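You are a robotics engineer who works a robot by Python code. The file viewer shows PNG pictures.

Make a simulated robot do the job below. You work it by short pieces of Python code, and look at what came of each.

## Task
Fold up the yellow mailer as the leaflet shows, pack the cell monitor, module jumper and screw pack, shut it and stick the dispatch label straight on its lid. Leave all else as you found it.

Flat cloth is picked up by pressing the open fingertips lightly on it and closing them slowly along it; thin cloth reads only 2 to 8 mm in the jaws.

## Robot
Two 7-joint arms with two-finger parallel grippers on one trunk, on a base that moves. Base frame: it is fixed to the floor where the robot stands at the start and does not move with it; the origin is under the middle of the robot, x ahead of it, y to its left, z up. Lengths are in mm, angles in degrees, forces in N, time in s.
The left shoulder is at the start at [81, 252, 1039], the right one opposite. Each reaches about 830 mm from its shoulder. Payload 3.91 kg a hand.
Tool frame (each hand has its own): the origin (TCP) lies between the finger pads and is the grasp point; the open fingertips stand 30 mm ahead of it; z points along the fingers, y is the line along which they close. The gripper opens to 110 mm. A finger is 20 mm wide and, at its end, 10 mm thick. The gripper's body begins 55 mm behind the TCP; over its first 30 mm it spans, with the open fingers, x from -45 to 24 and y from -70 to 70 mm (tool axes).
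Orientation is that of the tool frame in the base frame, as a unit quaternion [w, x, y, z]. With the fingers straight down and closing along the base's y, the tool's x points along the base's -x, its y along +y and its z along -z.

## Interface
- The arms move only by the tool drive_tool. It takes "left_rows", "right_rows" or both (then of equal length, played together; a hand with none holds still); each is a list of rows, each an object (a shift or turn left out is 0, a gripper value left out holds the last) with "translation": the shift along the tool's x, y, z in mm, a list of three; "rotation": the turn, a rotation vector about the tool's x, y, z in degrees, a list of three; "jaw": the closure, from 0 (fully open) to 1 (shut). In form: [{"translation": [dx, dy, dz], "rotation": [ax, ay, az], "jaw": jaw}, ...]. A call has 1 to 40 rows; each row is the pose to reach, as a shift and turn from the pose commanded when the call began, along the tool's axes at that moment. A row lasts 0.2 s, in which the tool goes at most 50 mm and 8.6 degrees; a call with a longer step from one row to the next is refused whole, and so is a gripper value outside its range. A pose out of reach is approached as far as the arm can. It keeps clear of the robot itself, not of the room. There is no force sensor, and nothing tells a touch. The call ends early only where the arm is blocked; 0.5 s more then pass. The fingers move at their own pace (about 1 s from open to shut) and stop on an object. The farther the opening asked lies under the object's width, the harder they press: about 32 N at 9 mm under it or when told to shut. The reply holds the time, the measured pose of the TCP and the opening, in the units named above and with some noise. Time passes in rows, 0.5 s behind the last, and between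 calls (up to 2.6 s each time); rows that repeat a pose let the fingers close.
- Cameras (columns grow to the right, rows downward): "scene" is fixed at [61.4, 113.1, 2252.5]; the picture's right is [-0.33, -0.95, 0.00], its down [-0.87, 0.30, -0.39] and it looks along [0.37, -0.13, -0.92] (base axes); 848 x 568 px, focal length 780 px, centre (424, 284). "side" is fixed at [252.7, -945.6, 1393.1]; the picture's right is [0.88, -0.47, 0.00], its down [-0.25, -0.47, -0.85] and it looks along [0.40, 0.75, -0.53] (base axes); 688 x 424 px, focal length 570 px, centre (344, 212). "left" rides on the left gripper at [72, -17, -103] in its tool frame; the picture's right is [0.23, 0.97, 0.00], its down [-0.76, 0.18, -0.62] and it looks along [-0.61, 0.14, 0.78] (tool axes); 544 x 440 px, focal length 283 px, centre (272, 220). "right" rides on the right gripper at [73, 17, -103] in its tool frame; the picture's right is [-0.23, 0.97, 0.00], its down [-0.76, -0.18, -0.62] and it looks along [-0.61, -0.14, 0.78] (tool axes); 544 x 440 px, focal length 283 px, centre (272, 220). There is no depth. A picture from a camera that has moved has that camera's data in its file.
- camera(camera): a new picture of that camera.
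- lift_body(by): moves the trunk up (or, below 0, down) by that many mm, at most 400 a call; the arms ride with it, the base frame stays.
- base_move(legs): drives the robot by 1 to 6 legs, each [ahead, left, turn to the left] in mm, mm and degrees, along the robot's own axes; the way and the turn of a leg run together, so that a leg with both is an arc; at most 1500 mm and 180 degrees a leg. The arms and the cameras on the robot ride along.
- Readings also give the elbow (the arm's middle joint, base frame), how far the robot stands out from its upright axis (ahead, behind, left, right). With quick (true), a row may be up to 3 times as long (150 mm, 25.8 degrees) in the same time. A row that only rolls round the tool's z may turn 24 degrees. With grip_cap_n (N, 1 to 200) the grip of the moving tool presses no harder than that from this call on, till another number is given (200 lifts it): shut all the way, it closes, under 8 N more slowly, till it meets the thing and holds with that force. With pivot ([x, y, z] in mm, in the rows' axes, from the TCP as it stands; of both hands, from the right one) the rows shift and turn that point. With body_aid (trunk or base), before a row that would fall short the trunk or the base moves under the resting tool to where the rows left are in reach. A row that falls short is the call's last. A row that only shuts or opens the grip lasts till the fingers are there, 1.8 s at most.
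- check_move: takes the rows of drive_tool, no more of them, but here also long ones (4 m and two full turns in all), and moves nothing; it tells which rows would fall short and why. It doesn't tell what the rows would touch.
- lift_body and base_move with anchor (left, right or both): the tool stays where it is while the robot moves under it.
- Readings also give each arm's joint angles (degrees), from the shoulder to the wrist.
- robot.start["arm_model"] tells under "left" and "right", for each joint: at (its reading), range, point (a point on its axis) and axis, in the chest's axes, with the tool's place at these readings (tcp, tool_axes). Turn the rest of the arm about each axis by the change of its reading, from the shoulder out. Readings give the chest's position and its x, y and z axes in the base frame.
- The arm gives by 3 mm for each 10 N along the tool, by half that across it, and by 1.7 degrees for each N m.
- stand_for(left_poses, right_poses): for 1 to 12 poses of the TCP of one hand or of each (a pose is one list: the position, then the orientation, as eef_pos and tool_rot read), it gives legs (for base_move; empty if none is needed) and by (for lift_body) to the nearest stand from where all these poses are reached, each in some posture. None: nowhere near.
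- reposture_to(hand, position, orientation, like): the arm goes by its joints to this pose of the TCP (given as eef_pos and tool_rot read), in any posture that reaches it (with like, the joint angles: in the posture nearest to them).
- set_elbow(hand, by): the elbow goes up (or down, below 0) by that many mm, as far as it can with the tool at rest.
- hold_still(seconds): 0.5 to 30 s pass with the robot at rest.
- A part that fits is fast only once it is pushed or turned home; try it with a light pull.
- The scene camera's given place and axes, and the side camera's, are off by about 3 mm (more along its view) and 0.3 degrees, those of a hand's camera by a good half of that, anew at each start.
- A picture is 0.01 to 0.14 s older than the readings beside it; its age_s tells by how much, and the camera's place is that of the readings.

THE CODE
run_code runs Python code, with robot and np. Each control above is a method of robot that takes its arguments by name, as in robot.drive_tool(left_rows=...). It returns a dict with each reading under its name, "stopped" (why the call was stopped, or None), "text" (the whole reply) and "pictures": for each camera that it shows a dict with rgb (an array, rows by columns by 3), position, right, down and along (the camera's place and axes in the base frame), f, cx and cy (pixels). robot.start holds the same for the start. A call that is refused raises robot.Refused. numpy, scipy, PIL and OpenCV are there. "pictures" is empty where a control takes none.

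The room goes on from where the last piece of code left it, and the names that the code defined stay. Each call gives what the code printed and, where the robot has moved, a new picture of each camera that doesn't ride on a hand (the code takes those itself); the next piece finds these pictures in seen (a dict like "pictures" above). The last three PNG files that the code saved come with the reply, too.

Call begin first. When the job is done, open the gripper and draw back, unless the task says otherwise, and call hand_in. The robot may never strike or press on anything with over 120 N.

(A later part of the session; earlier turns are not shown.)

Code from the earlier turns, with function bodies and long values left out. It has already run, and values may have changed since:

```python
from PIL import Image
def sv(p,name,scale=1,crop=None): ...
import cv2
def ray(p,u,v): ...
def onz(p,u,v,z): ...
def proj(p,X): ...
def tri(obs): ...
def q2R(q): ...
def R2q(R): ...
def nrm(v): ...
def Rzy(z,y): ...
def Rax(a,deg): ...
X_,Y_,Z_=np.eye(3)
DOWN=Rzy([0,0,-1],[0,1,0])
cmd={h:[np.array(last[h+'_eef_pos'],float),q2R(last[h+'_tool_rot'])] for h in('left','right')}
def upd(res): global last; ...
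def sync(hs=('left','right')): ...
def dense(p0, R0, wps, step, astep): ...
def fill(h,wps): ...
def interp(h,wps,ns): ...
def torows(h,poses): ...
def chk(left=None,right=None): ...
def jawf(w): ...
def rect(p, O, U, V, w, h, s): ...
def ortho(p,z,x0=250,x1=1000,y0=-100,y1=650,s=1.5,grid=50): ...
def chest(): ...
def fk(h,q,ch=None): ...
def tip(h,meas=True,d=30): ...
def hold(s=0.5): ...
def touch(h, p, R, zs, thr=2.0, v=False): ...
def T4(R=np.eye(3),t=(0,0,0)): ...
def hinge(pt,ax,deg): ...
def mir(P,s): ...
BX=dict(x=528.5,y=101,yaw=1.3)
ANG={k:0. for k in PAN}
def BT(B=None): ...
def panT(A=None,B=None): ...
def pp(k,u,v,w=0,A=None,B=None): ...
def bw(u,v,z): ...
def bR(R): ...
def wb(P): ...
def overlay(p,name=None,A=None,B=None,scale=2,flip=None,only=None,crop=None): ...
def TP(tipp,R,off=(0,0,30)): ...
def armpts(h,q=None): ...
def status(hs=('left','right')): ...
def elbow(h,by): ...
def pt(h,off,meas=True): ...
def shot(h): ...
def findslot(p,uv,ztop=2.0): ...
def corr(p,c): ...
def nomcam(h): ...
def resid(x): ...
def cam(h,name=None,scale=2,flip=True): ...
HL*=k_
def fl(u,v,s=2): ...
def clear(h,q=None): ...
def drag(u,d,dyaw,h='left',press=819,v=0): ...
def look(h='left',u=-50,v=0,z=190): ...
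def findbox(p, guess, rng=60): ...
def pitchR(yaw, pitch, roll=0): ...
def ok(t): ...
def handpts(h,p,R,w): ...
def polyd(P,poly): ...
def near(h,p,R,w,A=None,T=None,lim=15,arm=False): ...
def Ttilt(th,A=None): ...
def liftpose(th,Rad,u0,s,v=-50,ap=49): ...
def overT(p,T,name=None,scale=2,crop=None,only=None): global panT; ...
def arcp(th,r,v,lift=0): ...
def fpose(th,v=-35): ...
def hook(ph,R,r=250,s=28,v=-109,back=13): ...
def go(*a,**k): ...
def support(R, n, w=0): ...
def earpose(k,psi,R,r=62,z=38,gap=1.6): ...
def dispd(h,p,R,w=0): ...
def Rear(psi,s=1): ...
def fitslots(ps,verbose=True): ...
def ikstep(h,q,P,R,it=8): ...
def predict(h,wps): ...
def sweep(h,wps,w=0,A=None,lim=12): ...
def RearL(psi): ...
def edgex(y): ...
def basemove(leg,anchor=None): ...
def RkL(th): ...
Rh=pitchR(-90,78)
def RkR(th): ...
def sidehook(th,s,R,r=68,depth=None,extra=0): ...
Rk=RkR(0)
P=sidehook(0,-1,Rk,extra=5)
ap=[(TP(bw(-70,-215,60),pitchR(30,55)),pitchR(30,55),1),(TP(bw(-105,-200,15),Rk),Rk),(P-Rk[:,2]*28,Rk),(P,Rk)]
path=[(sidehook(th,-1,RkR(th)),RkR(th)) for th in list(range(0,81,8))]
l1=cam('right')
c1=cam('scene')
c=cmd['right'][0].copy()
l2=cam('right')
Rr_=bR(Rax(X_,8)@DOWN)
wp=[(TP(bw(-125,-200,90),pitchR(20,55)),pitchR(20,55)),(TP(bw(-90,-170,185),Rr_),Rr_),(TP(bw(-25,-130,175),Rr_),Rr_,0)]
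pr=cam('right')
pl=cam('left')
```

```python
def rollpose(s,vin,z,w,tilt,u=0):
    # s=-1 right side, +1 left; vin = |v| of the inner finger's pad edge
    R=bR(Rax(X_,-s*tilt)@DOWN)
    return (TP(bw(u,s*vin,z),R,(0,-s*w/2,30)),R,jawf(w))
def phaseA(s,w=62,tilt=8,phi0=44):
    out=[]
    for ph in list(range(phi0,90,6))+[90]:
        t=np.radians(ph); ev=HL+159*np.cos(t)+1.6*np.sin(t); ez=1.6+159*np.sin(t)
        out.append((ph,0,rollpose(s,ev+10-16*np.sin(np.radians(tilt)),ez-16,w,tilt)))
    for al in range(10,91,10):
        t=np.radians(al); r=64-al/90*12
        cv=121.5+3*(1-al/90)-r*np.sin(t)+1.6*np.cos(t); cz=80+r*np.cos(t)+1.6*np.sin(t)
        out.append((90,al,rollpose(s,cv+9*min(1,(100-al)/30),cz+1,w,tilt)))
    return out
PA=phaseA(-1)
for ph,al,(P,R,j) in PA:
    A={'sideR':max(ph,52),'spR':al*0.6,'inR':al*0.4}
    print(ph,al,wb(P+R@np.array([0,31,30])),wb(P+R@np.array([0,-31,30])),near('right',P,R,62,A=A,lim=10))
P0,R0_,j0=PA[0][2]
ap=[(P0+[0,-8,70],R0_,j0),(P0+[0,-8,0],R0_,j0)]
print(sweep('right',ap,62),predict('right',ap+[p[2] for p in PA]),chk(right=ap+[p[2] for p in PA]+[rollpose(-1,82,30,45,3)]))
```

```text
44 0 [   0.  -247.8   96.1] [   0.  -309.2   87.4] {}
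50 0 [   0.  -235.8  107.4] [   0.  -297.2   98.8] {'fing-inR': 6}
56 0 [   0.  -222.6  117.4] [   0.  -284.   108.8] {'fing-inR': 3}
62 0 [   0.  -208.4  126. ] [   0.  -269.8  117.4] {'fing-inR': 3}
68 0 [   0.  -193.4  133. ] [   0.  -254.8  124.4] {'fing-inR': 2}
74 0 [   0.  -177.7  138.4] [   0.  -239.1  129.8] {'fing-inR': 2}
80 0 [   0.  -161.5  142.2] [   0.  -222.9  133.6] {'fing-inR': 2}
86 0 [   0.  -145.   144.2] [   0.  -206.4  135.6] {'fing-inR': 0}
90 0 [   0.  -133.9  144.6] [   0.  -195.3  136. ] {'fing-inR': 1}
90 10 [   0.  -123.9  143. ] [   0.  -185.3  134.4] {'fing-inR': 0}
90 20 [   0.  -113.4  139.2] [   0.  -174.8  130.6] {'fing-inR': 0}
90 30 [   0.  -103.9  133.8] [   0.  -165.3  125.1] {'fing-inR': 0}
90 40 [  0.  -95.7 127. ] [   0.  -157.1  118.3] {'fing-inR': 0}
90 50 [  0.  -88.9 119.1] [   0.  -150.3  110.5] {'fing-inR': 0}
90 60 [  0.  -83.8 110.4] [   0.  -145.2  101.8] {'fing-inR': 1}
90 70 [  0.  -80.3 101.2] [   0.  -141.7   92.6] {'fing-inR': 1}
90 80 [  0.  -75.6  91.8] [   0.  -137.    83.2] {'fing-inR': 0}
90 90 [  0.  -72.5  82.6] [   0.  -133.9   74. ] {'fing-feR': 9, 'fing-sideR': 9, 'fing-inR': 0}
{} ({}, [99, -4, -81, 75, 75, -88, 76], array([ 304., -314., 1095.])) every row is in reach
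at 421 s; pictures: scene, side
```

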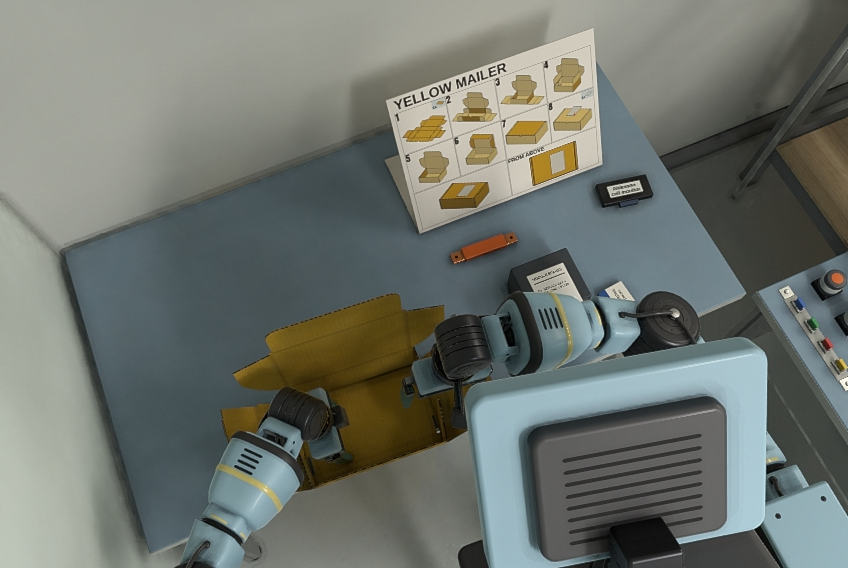

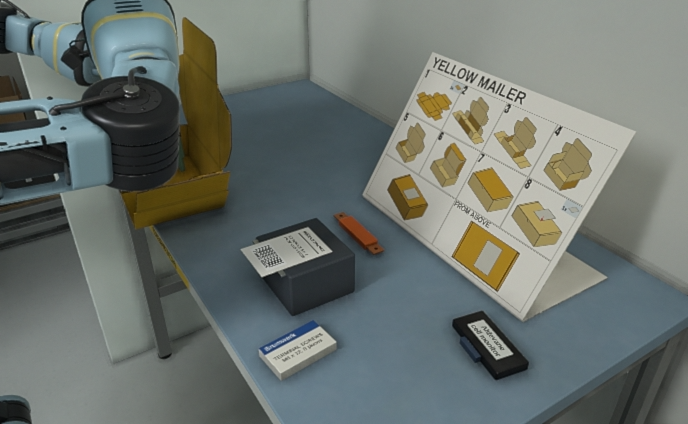

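```python
go(right=ap)
go(right=[p[2] for p in PA[:13]],step=10)
r1=cam('right')
go(right=[p[2] for p in PA[13:17]],step=8)
r2=cam('right')
overlay(r1,'a.png',A={'sideR':90,'spR':24,'inR':16}); overlay(r2,'b.png',A={'sideR':90,'spR':50,'inR':30})
```

```text
right [ 404.8 -179.8  941.6] err [-0.1 -0.4  0.2] rerr [-0.1  0.2 -0.1] w 61.4 J [97, 26, -77, 102, 79, -91, 72] elb [285, -486, 1088]
   clear {'right': {}}
right [403.  -19.  974.5] err [-0.8  0.3  2.1] rerr [ 0.  -0.  -0.2] w 61.4 J [103, 0, -78, 80, 80, -92, 78] elb [314, -339, 1115]
   clear {'right': {}}
right [402.8   2.2 938.6] err [-0.9  1.4  1.4] rerr [-0.1 -0.  -0.3] w 61.4 J [100, -3, -81, 76, 76, -89, 77] elb [308, -318, 1101]
   clear {'right': {}}
at 431 s; pictures: scene, side, a.png, b.png
```

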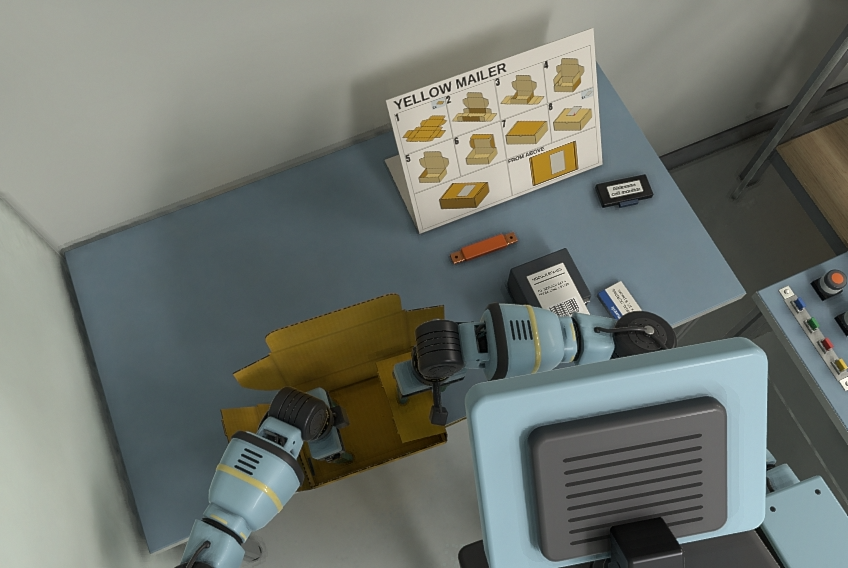

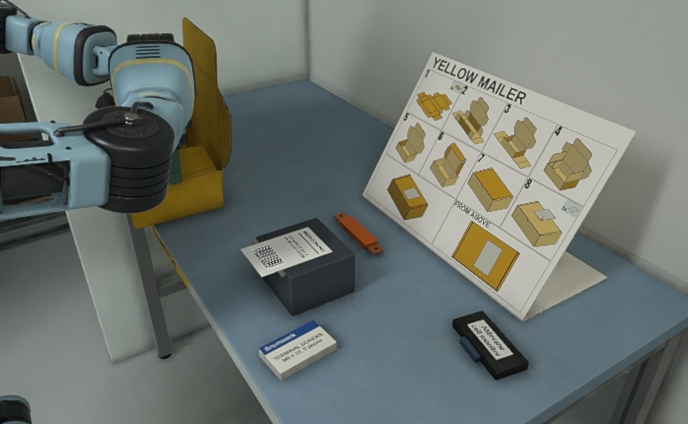

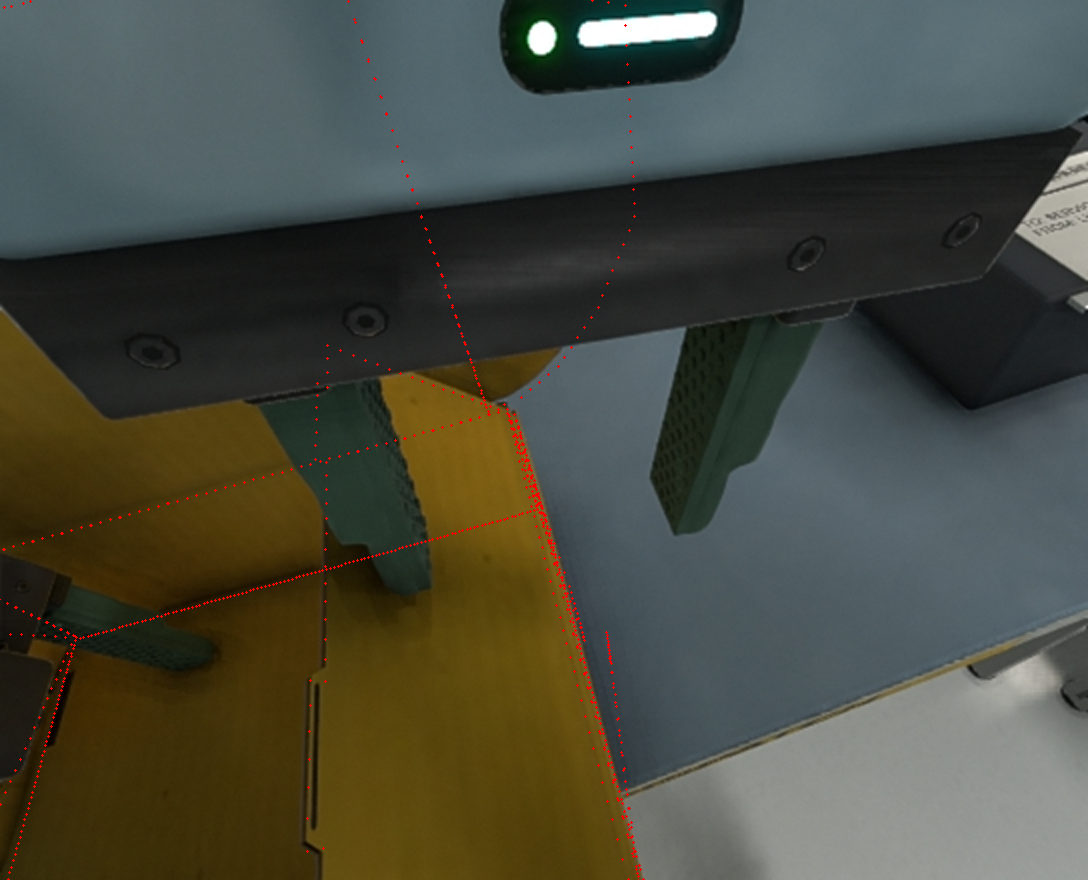

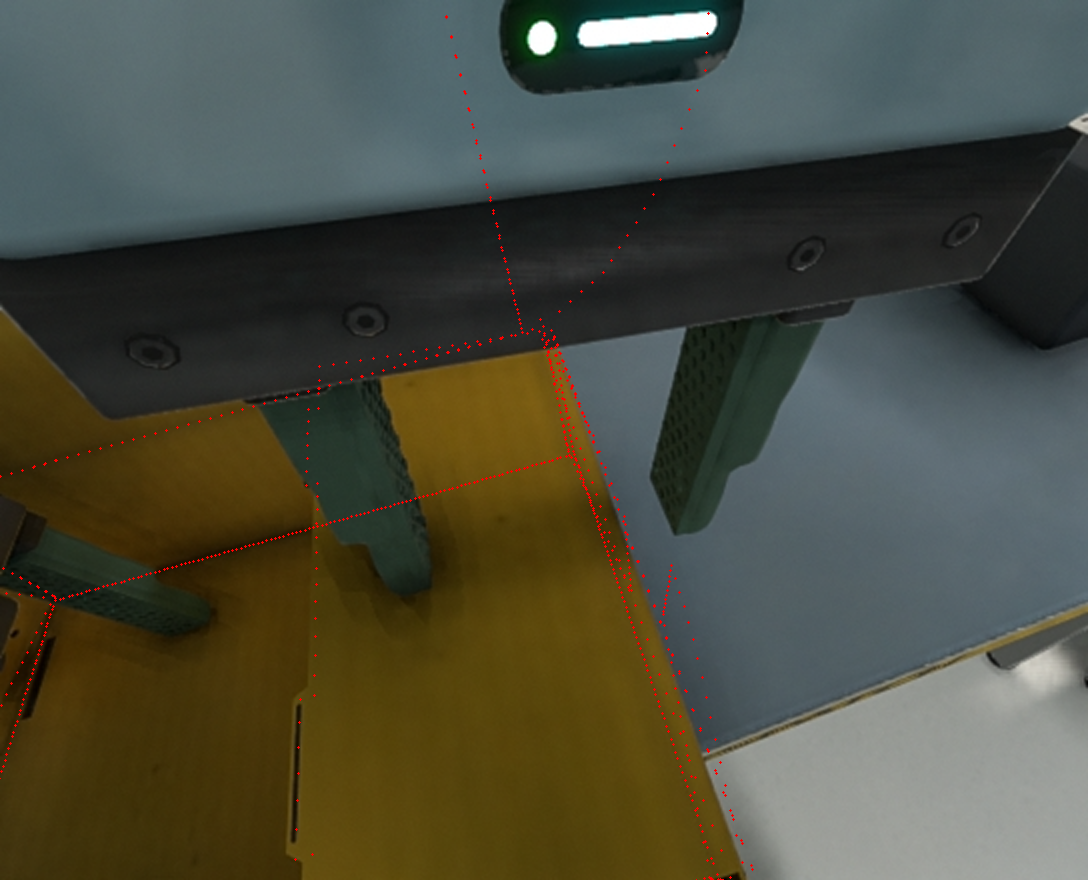

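```python
PB=[(72.5,82.6,62,8),(71,74,62,8),(70,66,62,8),(71,58,57,6),(75,49,52,5),(80,41,47,4),(86,33,41,3),(93,27,34,2),(100,23,27,1),(107,20,20,0)]
go(right=[rollpose(-1,*b) for b in PB[:4]],step=5)
r1=cam('right')
go(right=[rollpose(-1,*b) for b in PB[4:7]],step=4)
r2=cam('right')
overlay(r1,'a.png',A={'sideR':90,'spR':75,'inR':40}); overlay(r2,'b.png',A={'sideR':90,'spR':90,'inR':53})
```

```text
right [403.3   9.1 906. ] err [-0.3  0.3  1.1] rerr [ 0.1 -0.1 -0.1] w 57.1 J [98, -6, -83, 72, 74, -87, 76] elb [301, -301, 1084]
   clear {'right': {}}
right [402.6   4.5 883.4] err [-1.1  1.3  1.5] rerr [ 0.2 -0.  -0.1] w 41.3 J [96, -7, -85, 70, 73, -88, 75] elb [297, -293, 1082]
   clear {'right': {}}
at 435 s; pictures: scene, side, a.png, b.png
```

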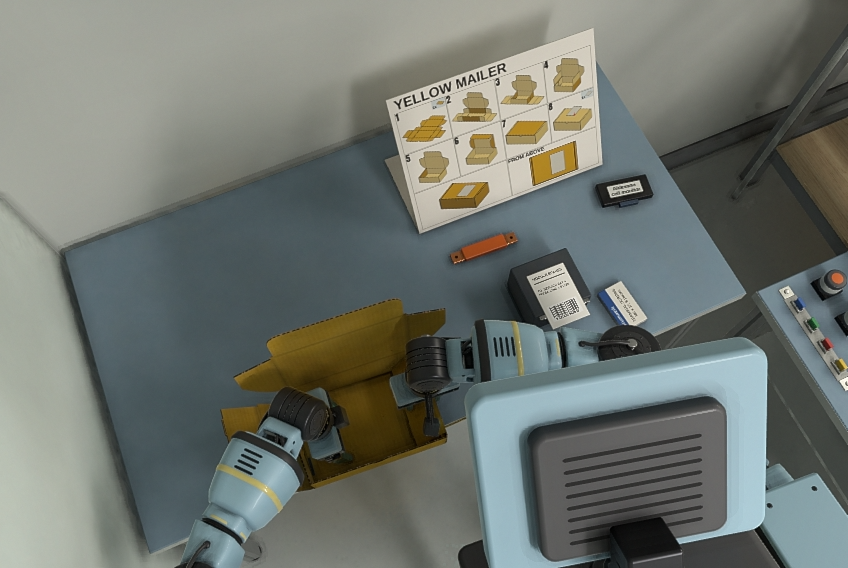

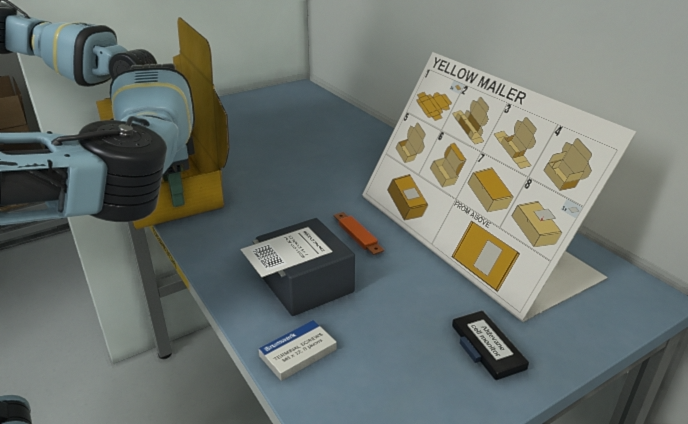

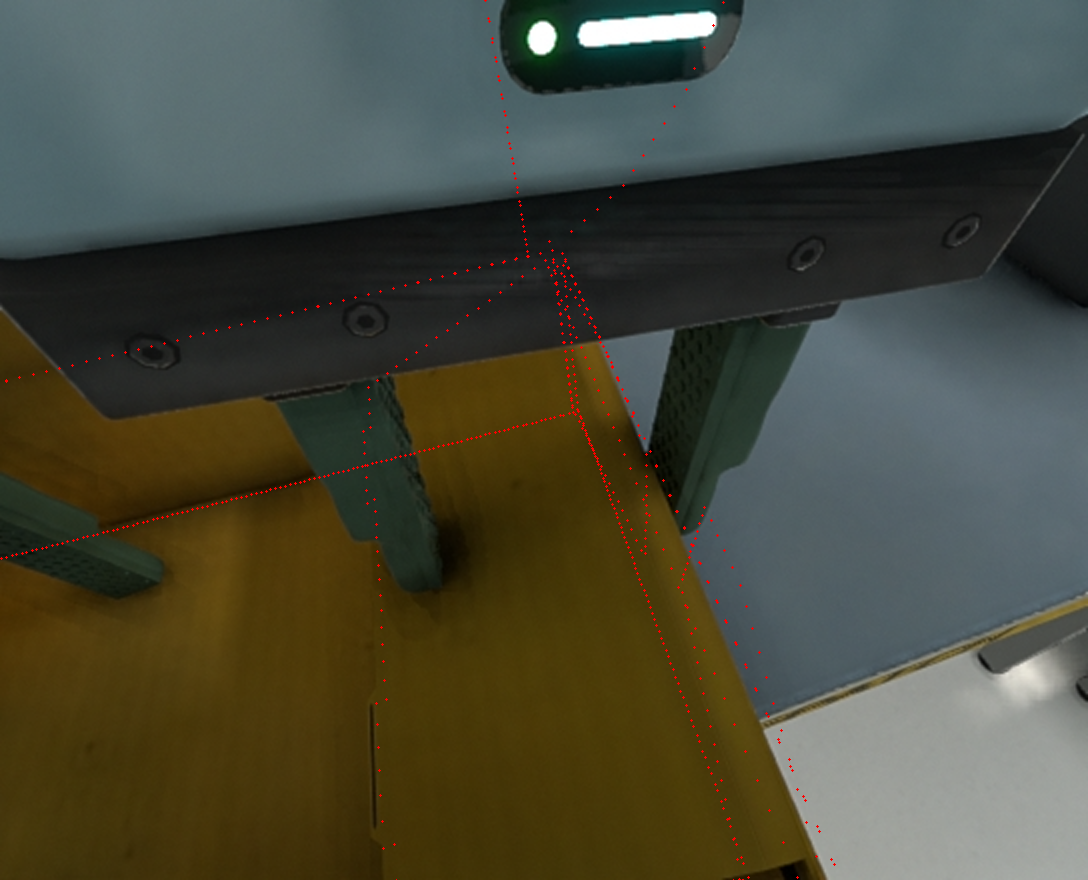

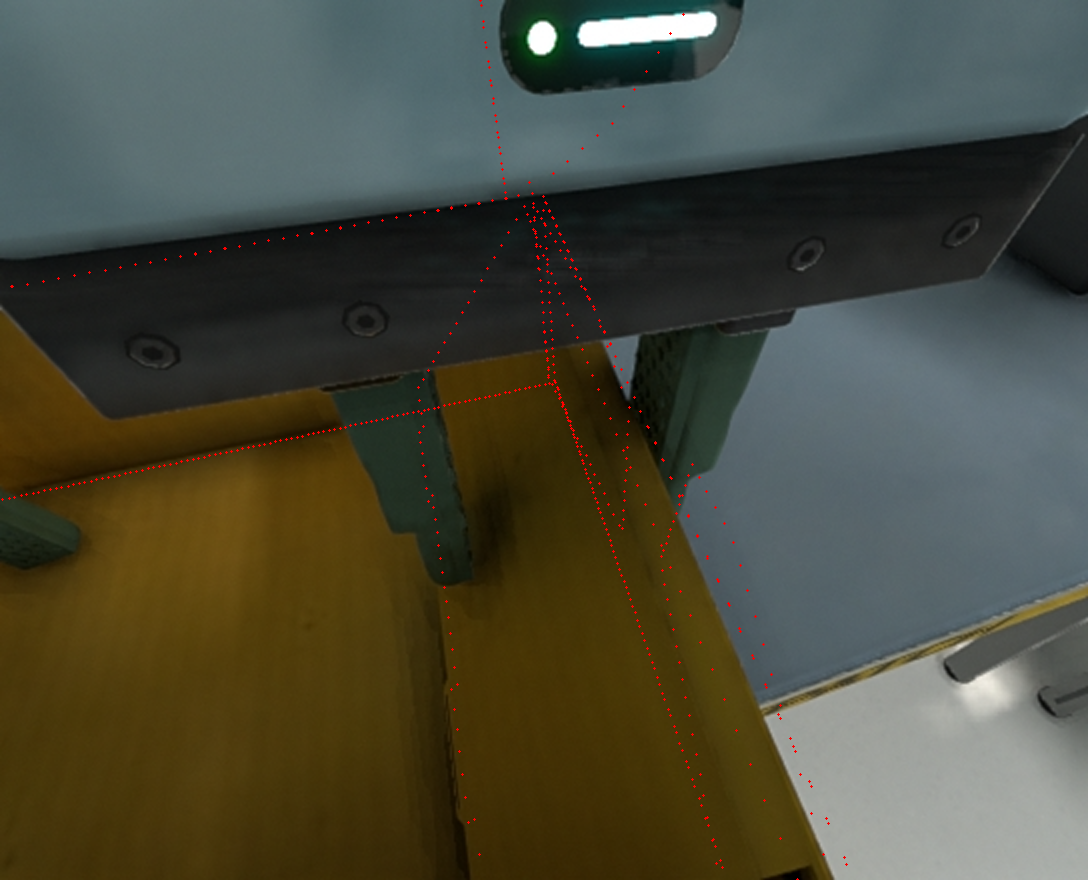

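```python
go(right=[rollpose(-1,*b) for b in PB[7:]],step=4)
r1=cam('right')
go(right=[rollpose(-1,112,19,15,0)],step=3)
go(right=[rollpose(-1,116.5,19,10,0)],step=3)
r2=cam('right')
P,R,j=rollpose(-1,117,19,9,0)
go(right=[(P,R,jawf(2))],step=3); hold(0.5); status(['right'])
r3=cam('right')
sv(np.ascontiguousarray(r1['rgb'][::-1,::-1]),'a.png',2);sv(np.ascontiguousarray(r3['rgb'][::-1,::-1]),'b.png',2)
```

```text
right [404.   -3.1 875.1] err [0.3 2.7 5.1] rerr [ 1.1 -0.2 -0.1] w 24.7 J [97, -7, -87, 69, 73, -88, 75] elb [297, -297, 1082]
   clear {'right': {}}
right [403.8  -4.2 875.7] err [0.1 4.1 6.7] rerr [ 1.5 -0.2 -0.3] w 22.8 J [96, -6, -87, 69, 73, -87, 75] elb [302, -299, 1080]
   clear {'right': {}}
right [404.   -3.8 875.7] err [0.3 6.5 6.7] rerr [ 1.8 -0.3 -0.2] w 21.4 J [96, -6, -87, 70, 73, -87, 75] elb [297, -300, 1080]
   clear {'right': {}}
right [404.   -3.8 875.7] err [0.3 6.5 6.7] rerr [ 1.8 -0.3 -0.2] w 21.4 J [96, -6, -87, 70, 73, -87, 75] elb [300, -302, 1079]
   clear {'right': {}}
right [404.   -3.9 875.7] err [0.3 6.4 6.7] rerr [ 1.8 -0.3 -0.2] w 21.3 J [96, -6, -87, 70, 73, -87, 75] elb [300, -302, 1079]
   clear {'right': {}}
at 438 s; pictures: scene, side, a.png, b.png
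```

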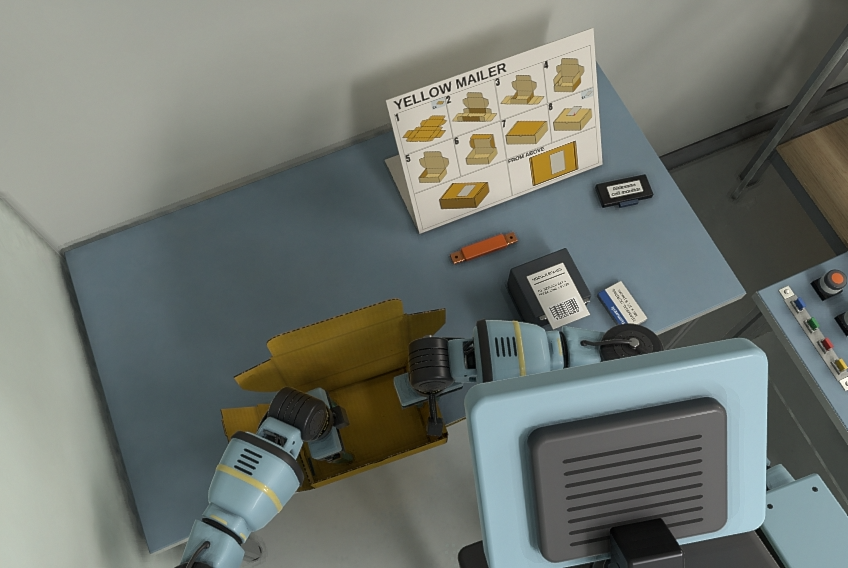

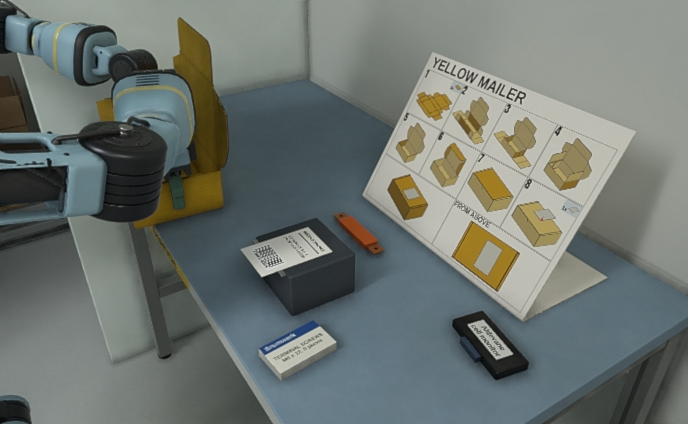

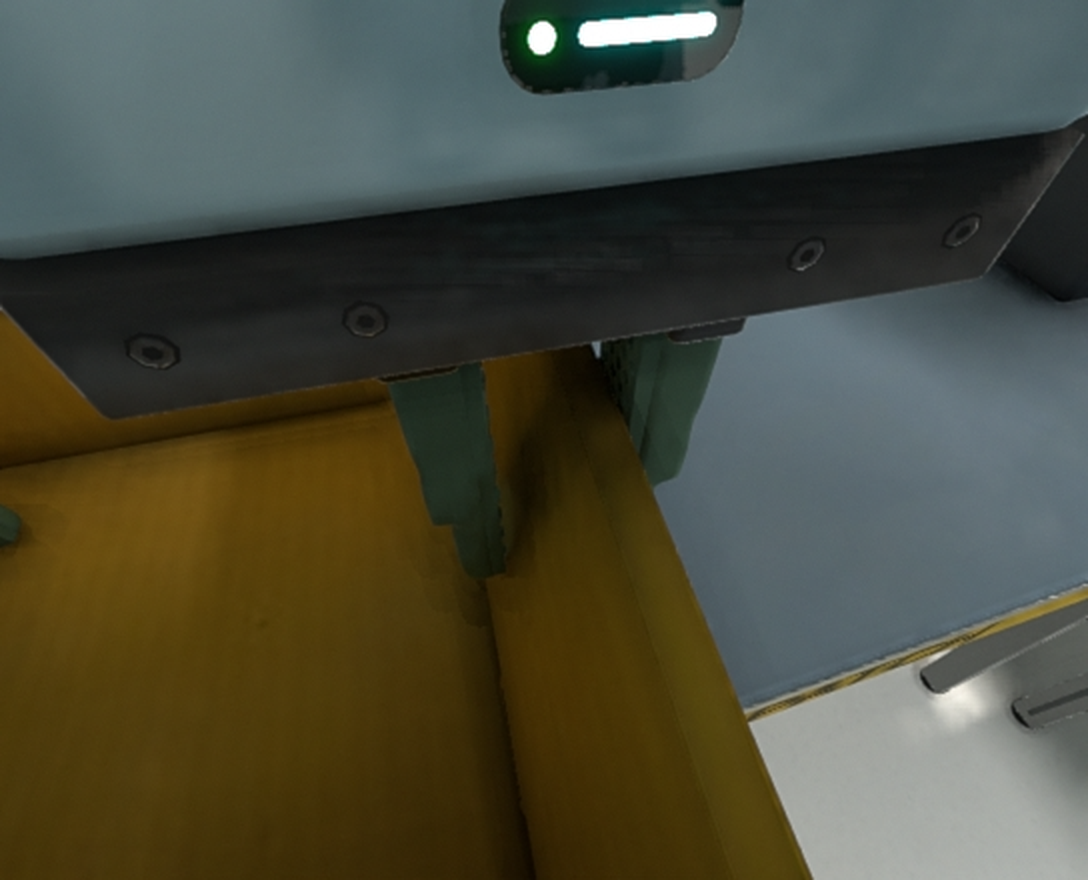

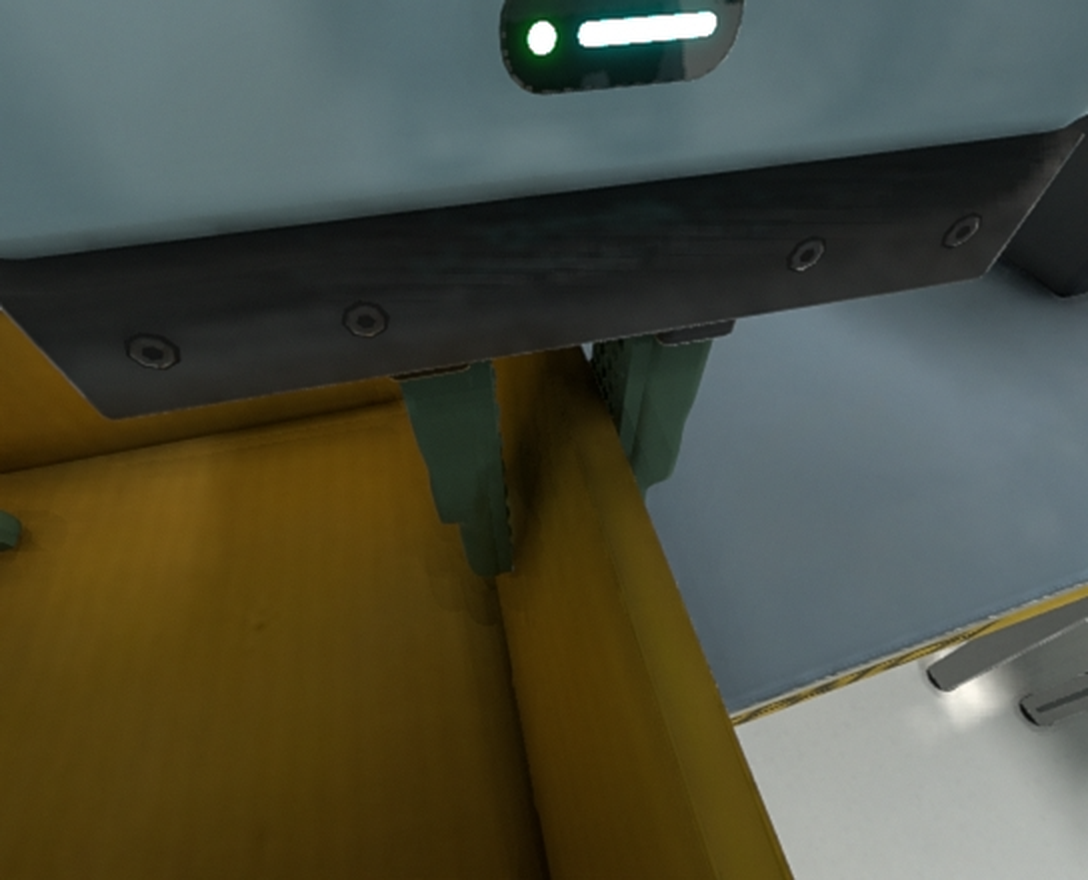

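```python
for vc,z in ((118,26),(119,30),(120,34)):
    R=bR(DOWN); go(right=[(TP(bw(0,-vc,z),R),R,jawf(2))],step=3)
r3=cam('right')
sv(np.ascontiguousarray(r3['rgb'][::-1,::-1]),'b.png',2)
```

```text
right [403.9 -10.4 877.9] err [ 0.2 -3.6  1.9] rerr [-0.2 -0.  -0.3] w 8.9 J [97, -6, -87, 69, 73, -89, 75] elb [300, -296, 1083]
   clear {'right': {}}
right [404.3 -10.2 878. ] err [ 0.6 -2.4 -2. ] rerr [-0.3 -0.1 -0.1] w 8.9 J [97, -6, -87, 69, 73, -89, 75] elb [300, -298, 1082]
   clear {'right': {}}
right [403.9  -9.2 880.8] err [ 0.2 -0.4 -3.2] rerr [-0.8 -0.  -0.2] w 8.8 J [97, -7, -87, 69, 73, -90, 75] elb [296, -296, 1086]
   clear {'right': {}}
at 442 s; pictures: scene, side, b.png
```

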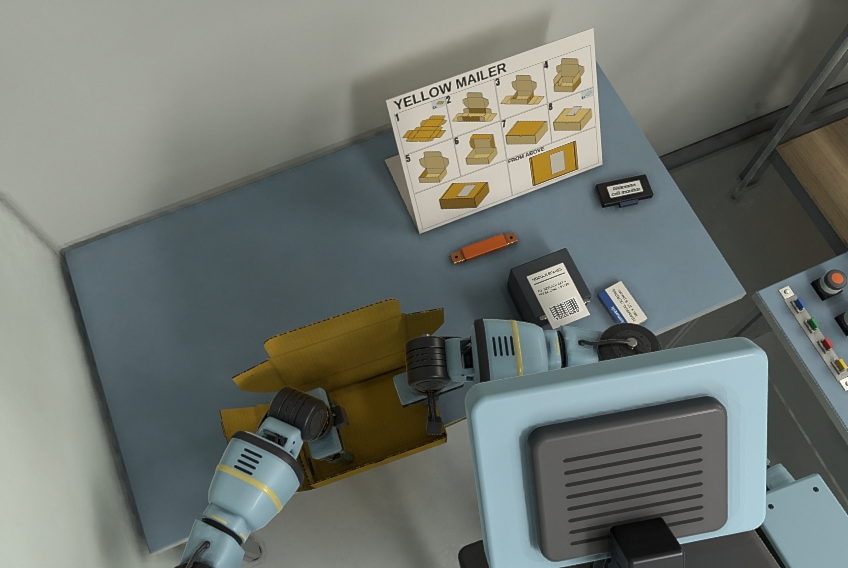

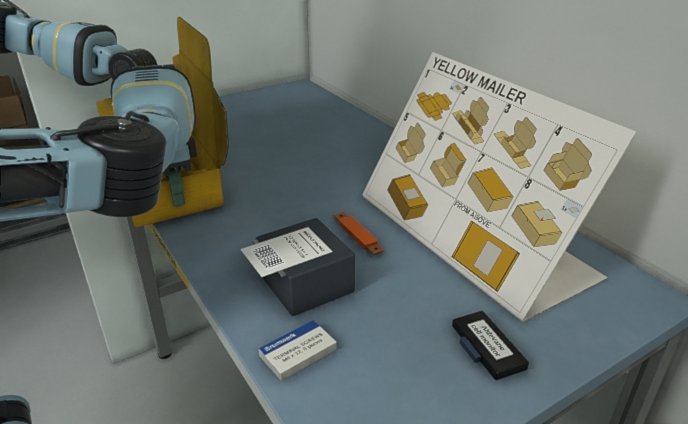

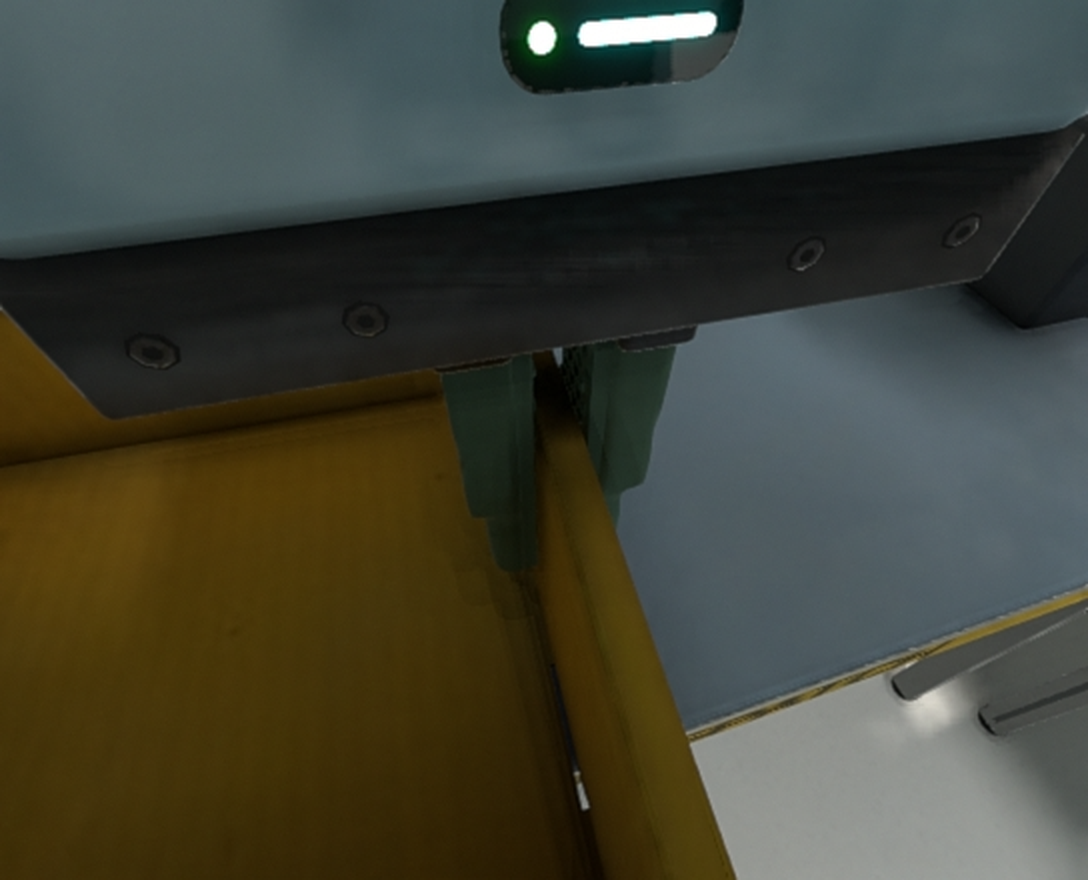

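```python
R=bR(DOWN); go(right=[(TP(bw(0,-121,26),R),R)],step=3)
for w in (13,18,26,40): go(right=[(None,None,jawf(w))],quiet=True)
hold(1.0)
r3=cam('right','a.png')
go(right=[(TP(bw(0,-121,100),R),R),(TP(bw(-20,-85,130),bR(Rax(X_,8)@DOWN)),bR(Rax(X_,8)@DOWN),0)],step=20)
ANG.update(sideR=90,spR=90,inR=90,feR=90,beR=90,back=88,front=88)
pr=cam('right','b.png'); overlay(pr,'c.png')
```

```text
right [404.2  -9.9 876.8] err [ 0.5 -0.1  0.8] rerr [-0.1 -0.  -0.2] w 8.8 J [97, -6, -87, 69, 73, -89, 75] elb [297, -299, 1083]
   clear {'right': {}}
right [383.2  22.1 980.5] err [-0.3  0.2  0.8] rerr [-0.1 -0.1 -0.2] w 110.0 J [103, -6, -78, 77, 78, -92, 81] elb [309, -298, 1121]
   clear {'right': {}}
at 448 s; pictures: scene, side, a.png, b.png, c.png
```

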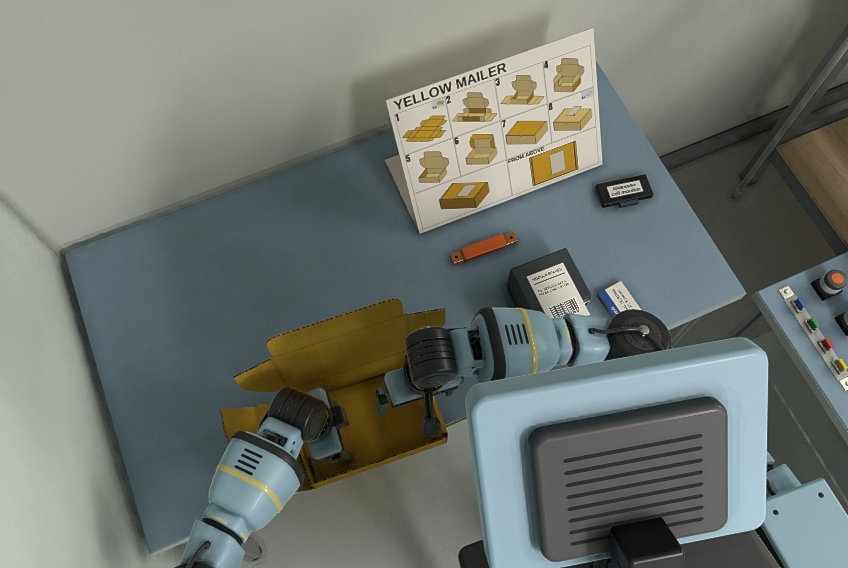

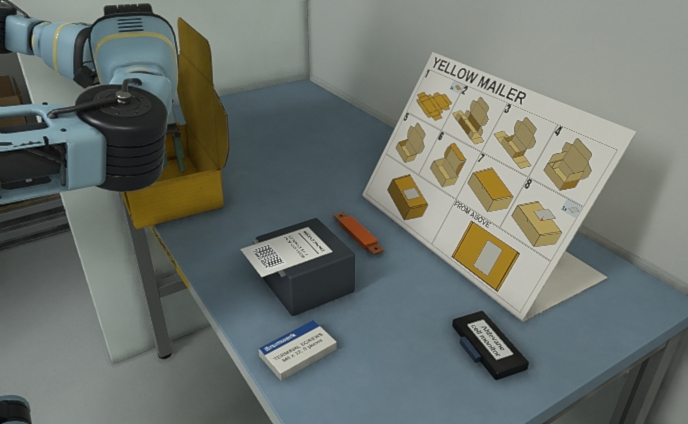

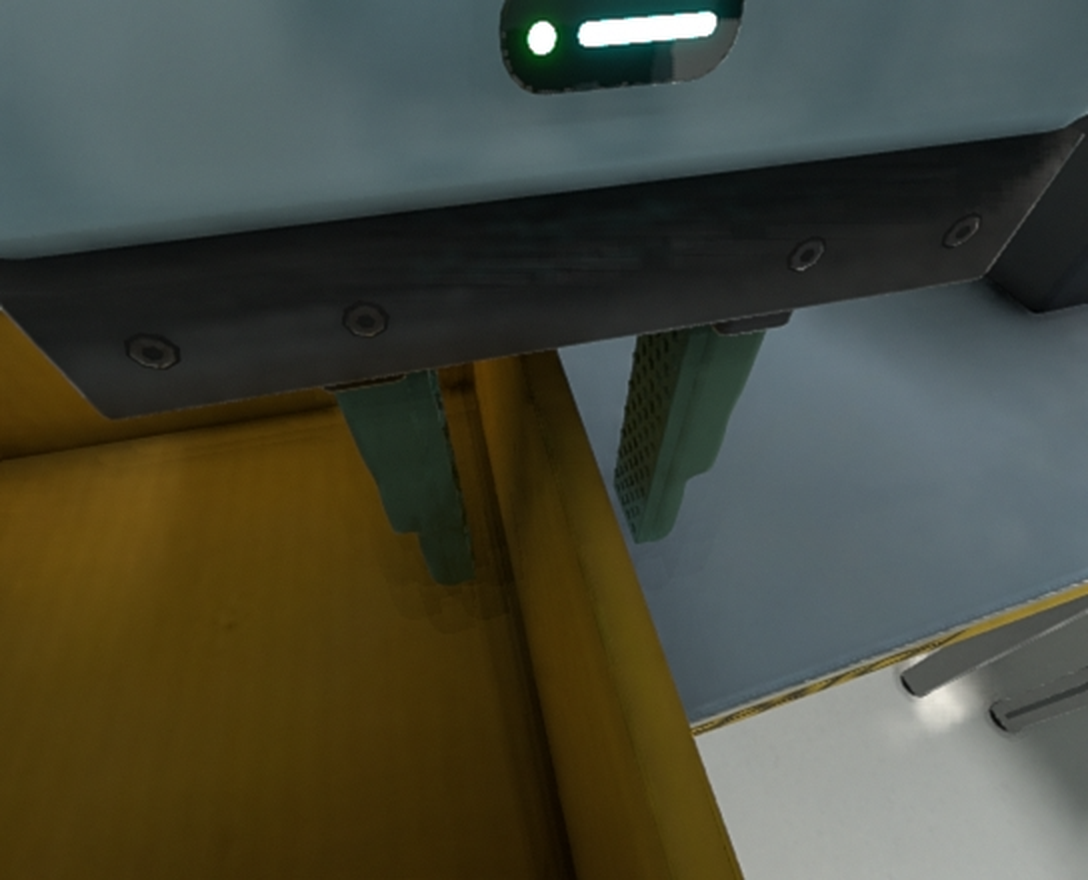

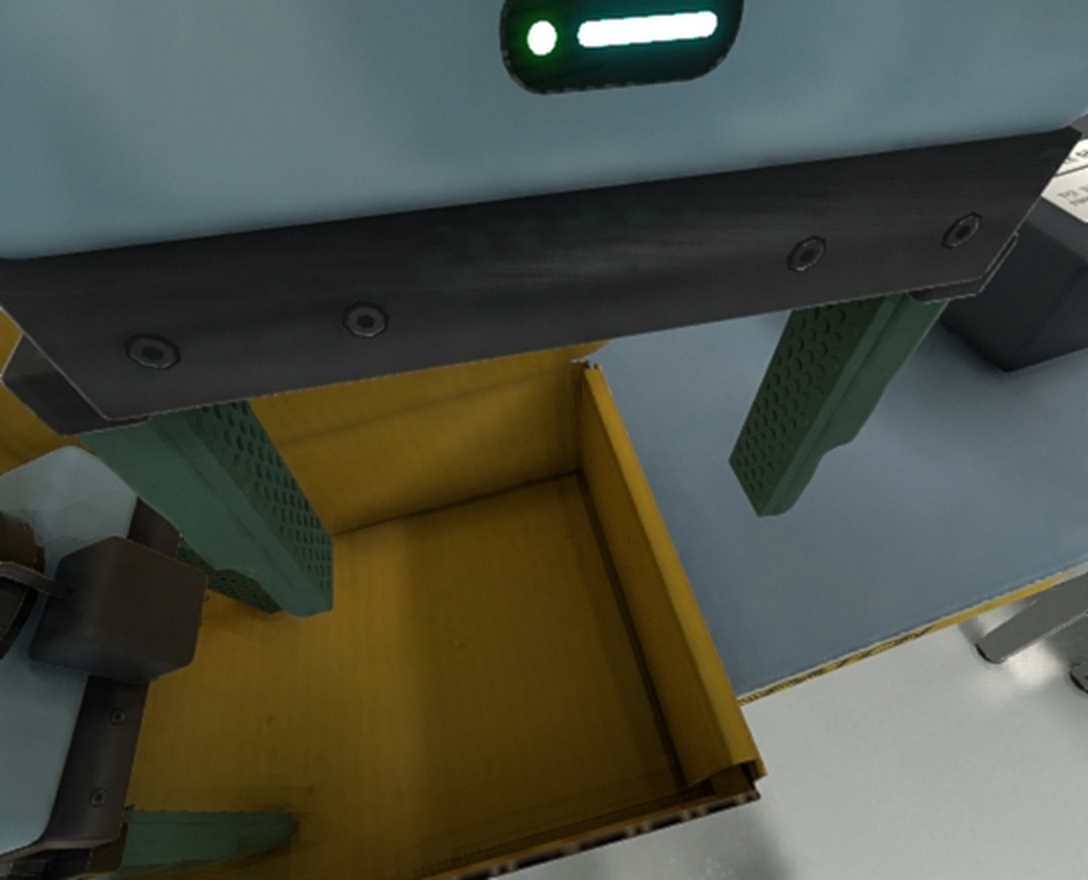

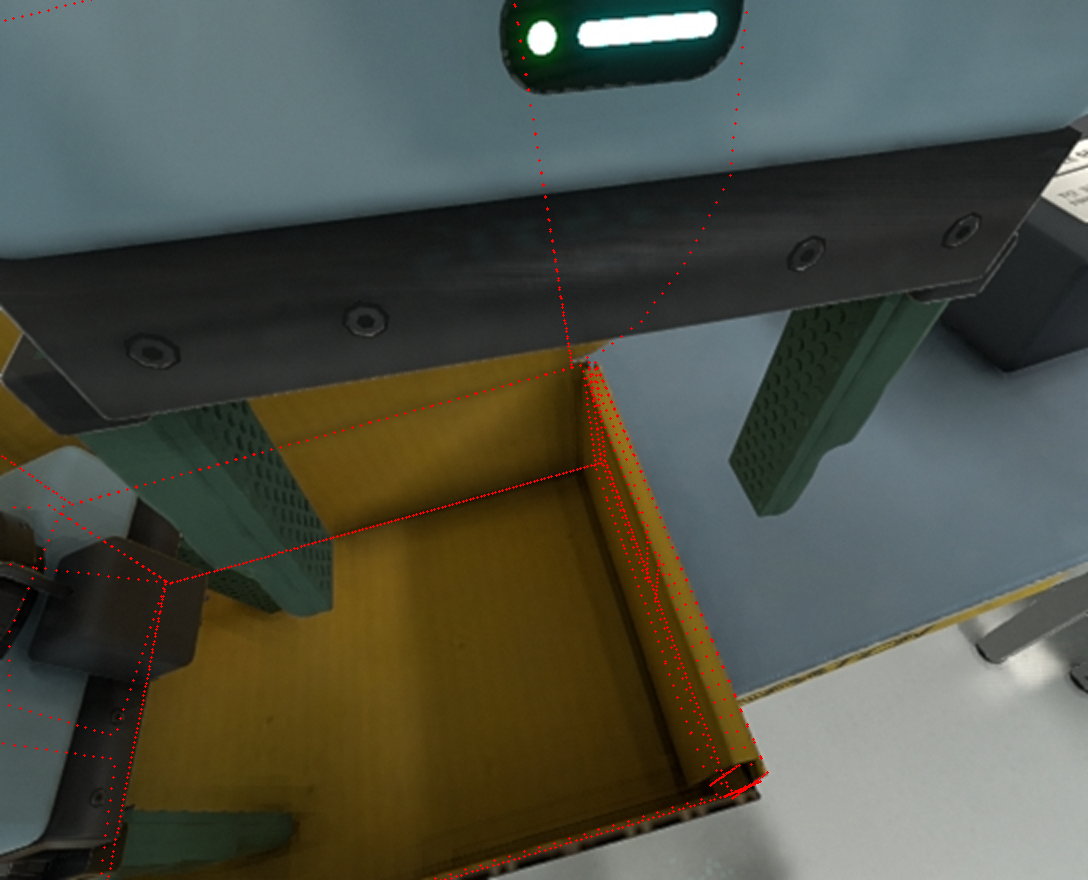

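```python
for q in((583,472),(630,612),(685,782)): print(wb(onz(pr,*fl(*q),822)),wb(onz(pr,*fl(*q),824)))
im=ortho(pr,822,310,500,-30,60,5,grid=0).astype(float); im=np.clip(im*2.2,0,255).astype(np.uint8)
for v in (-117,-121.6):
    for u in (-60,-27,27,60):
        q=bw(u,v,0); cv2.circle(im,(int((60-q[1])*5),int((500-q[0])*5)),2,(255,0,0),-1)
Image.fromarray(im).save('a.png')
```

```text
[  78.3 -110.8    2. ] [  77.  -110.6    4. ]
[  -3.4 -110.4    2. ] [  -4.  -110.2    4. ]
[ -73.  -109.4    2. ] [ -73.2 -109.2    4. ]
at 448 s; pictures: a.png
```

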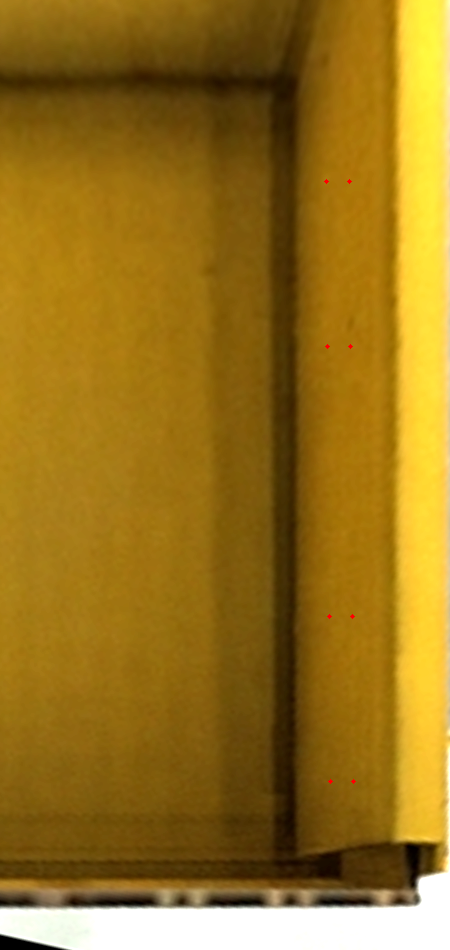

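```python
go(right=[(TP(bw(-40,-230,150),pitchR(30,75)),pitchR(30,75))])
c=cmd['left'][0].copy()
go(left=[(c+[0,0,15],None)],step=6,quiet=True)
Rv_=pitchR(-90,70)
wp=[(TP(bw(-3,-30,25),Rv_),Rv_)]
print(sweep('left',wp,90,lim=15))
go(left=wp,step=15)
pl=cam('left','a.png'); overlay(pl,'b.png')
im=rect(pl,bw(85,-114,40),bR(np.eye(3))@-X_,-Z_,170,60,7).astype(float); Image.fromarray(np.clip(im*2.0,0,255).astype(np.uint8)).save('c.png')
```

```text
right [ 356.  -123.2  999.8] err [-1.8 -0.2  0.8] rerr [-0.2 -0.3 -0.2] w 110.0 J [105, 20, -80, 115, 73, -93, 62] elb [306, -454, 1132]
   clear {'right': {}}
{'fing-base': 9}
left [400.   90.  872.8] err [-0.  -1.5 -0.4] rerr [ 0.  -0.  -0.2] w 89.8 J [94, 53, -86, 106, 88, -67, -39] elb [199, 386, 1101]
   clear {'left': {}}
at 452 s; pictures: scene, side, a.png, b.png, c.png
```

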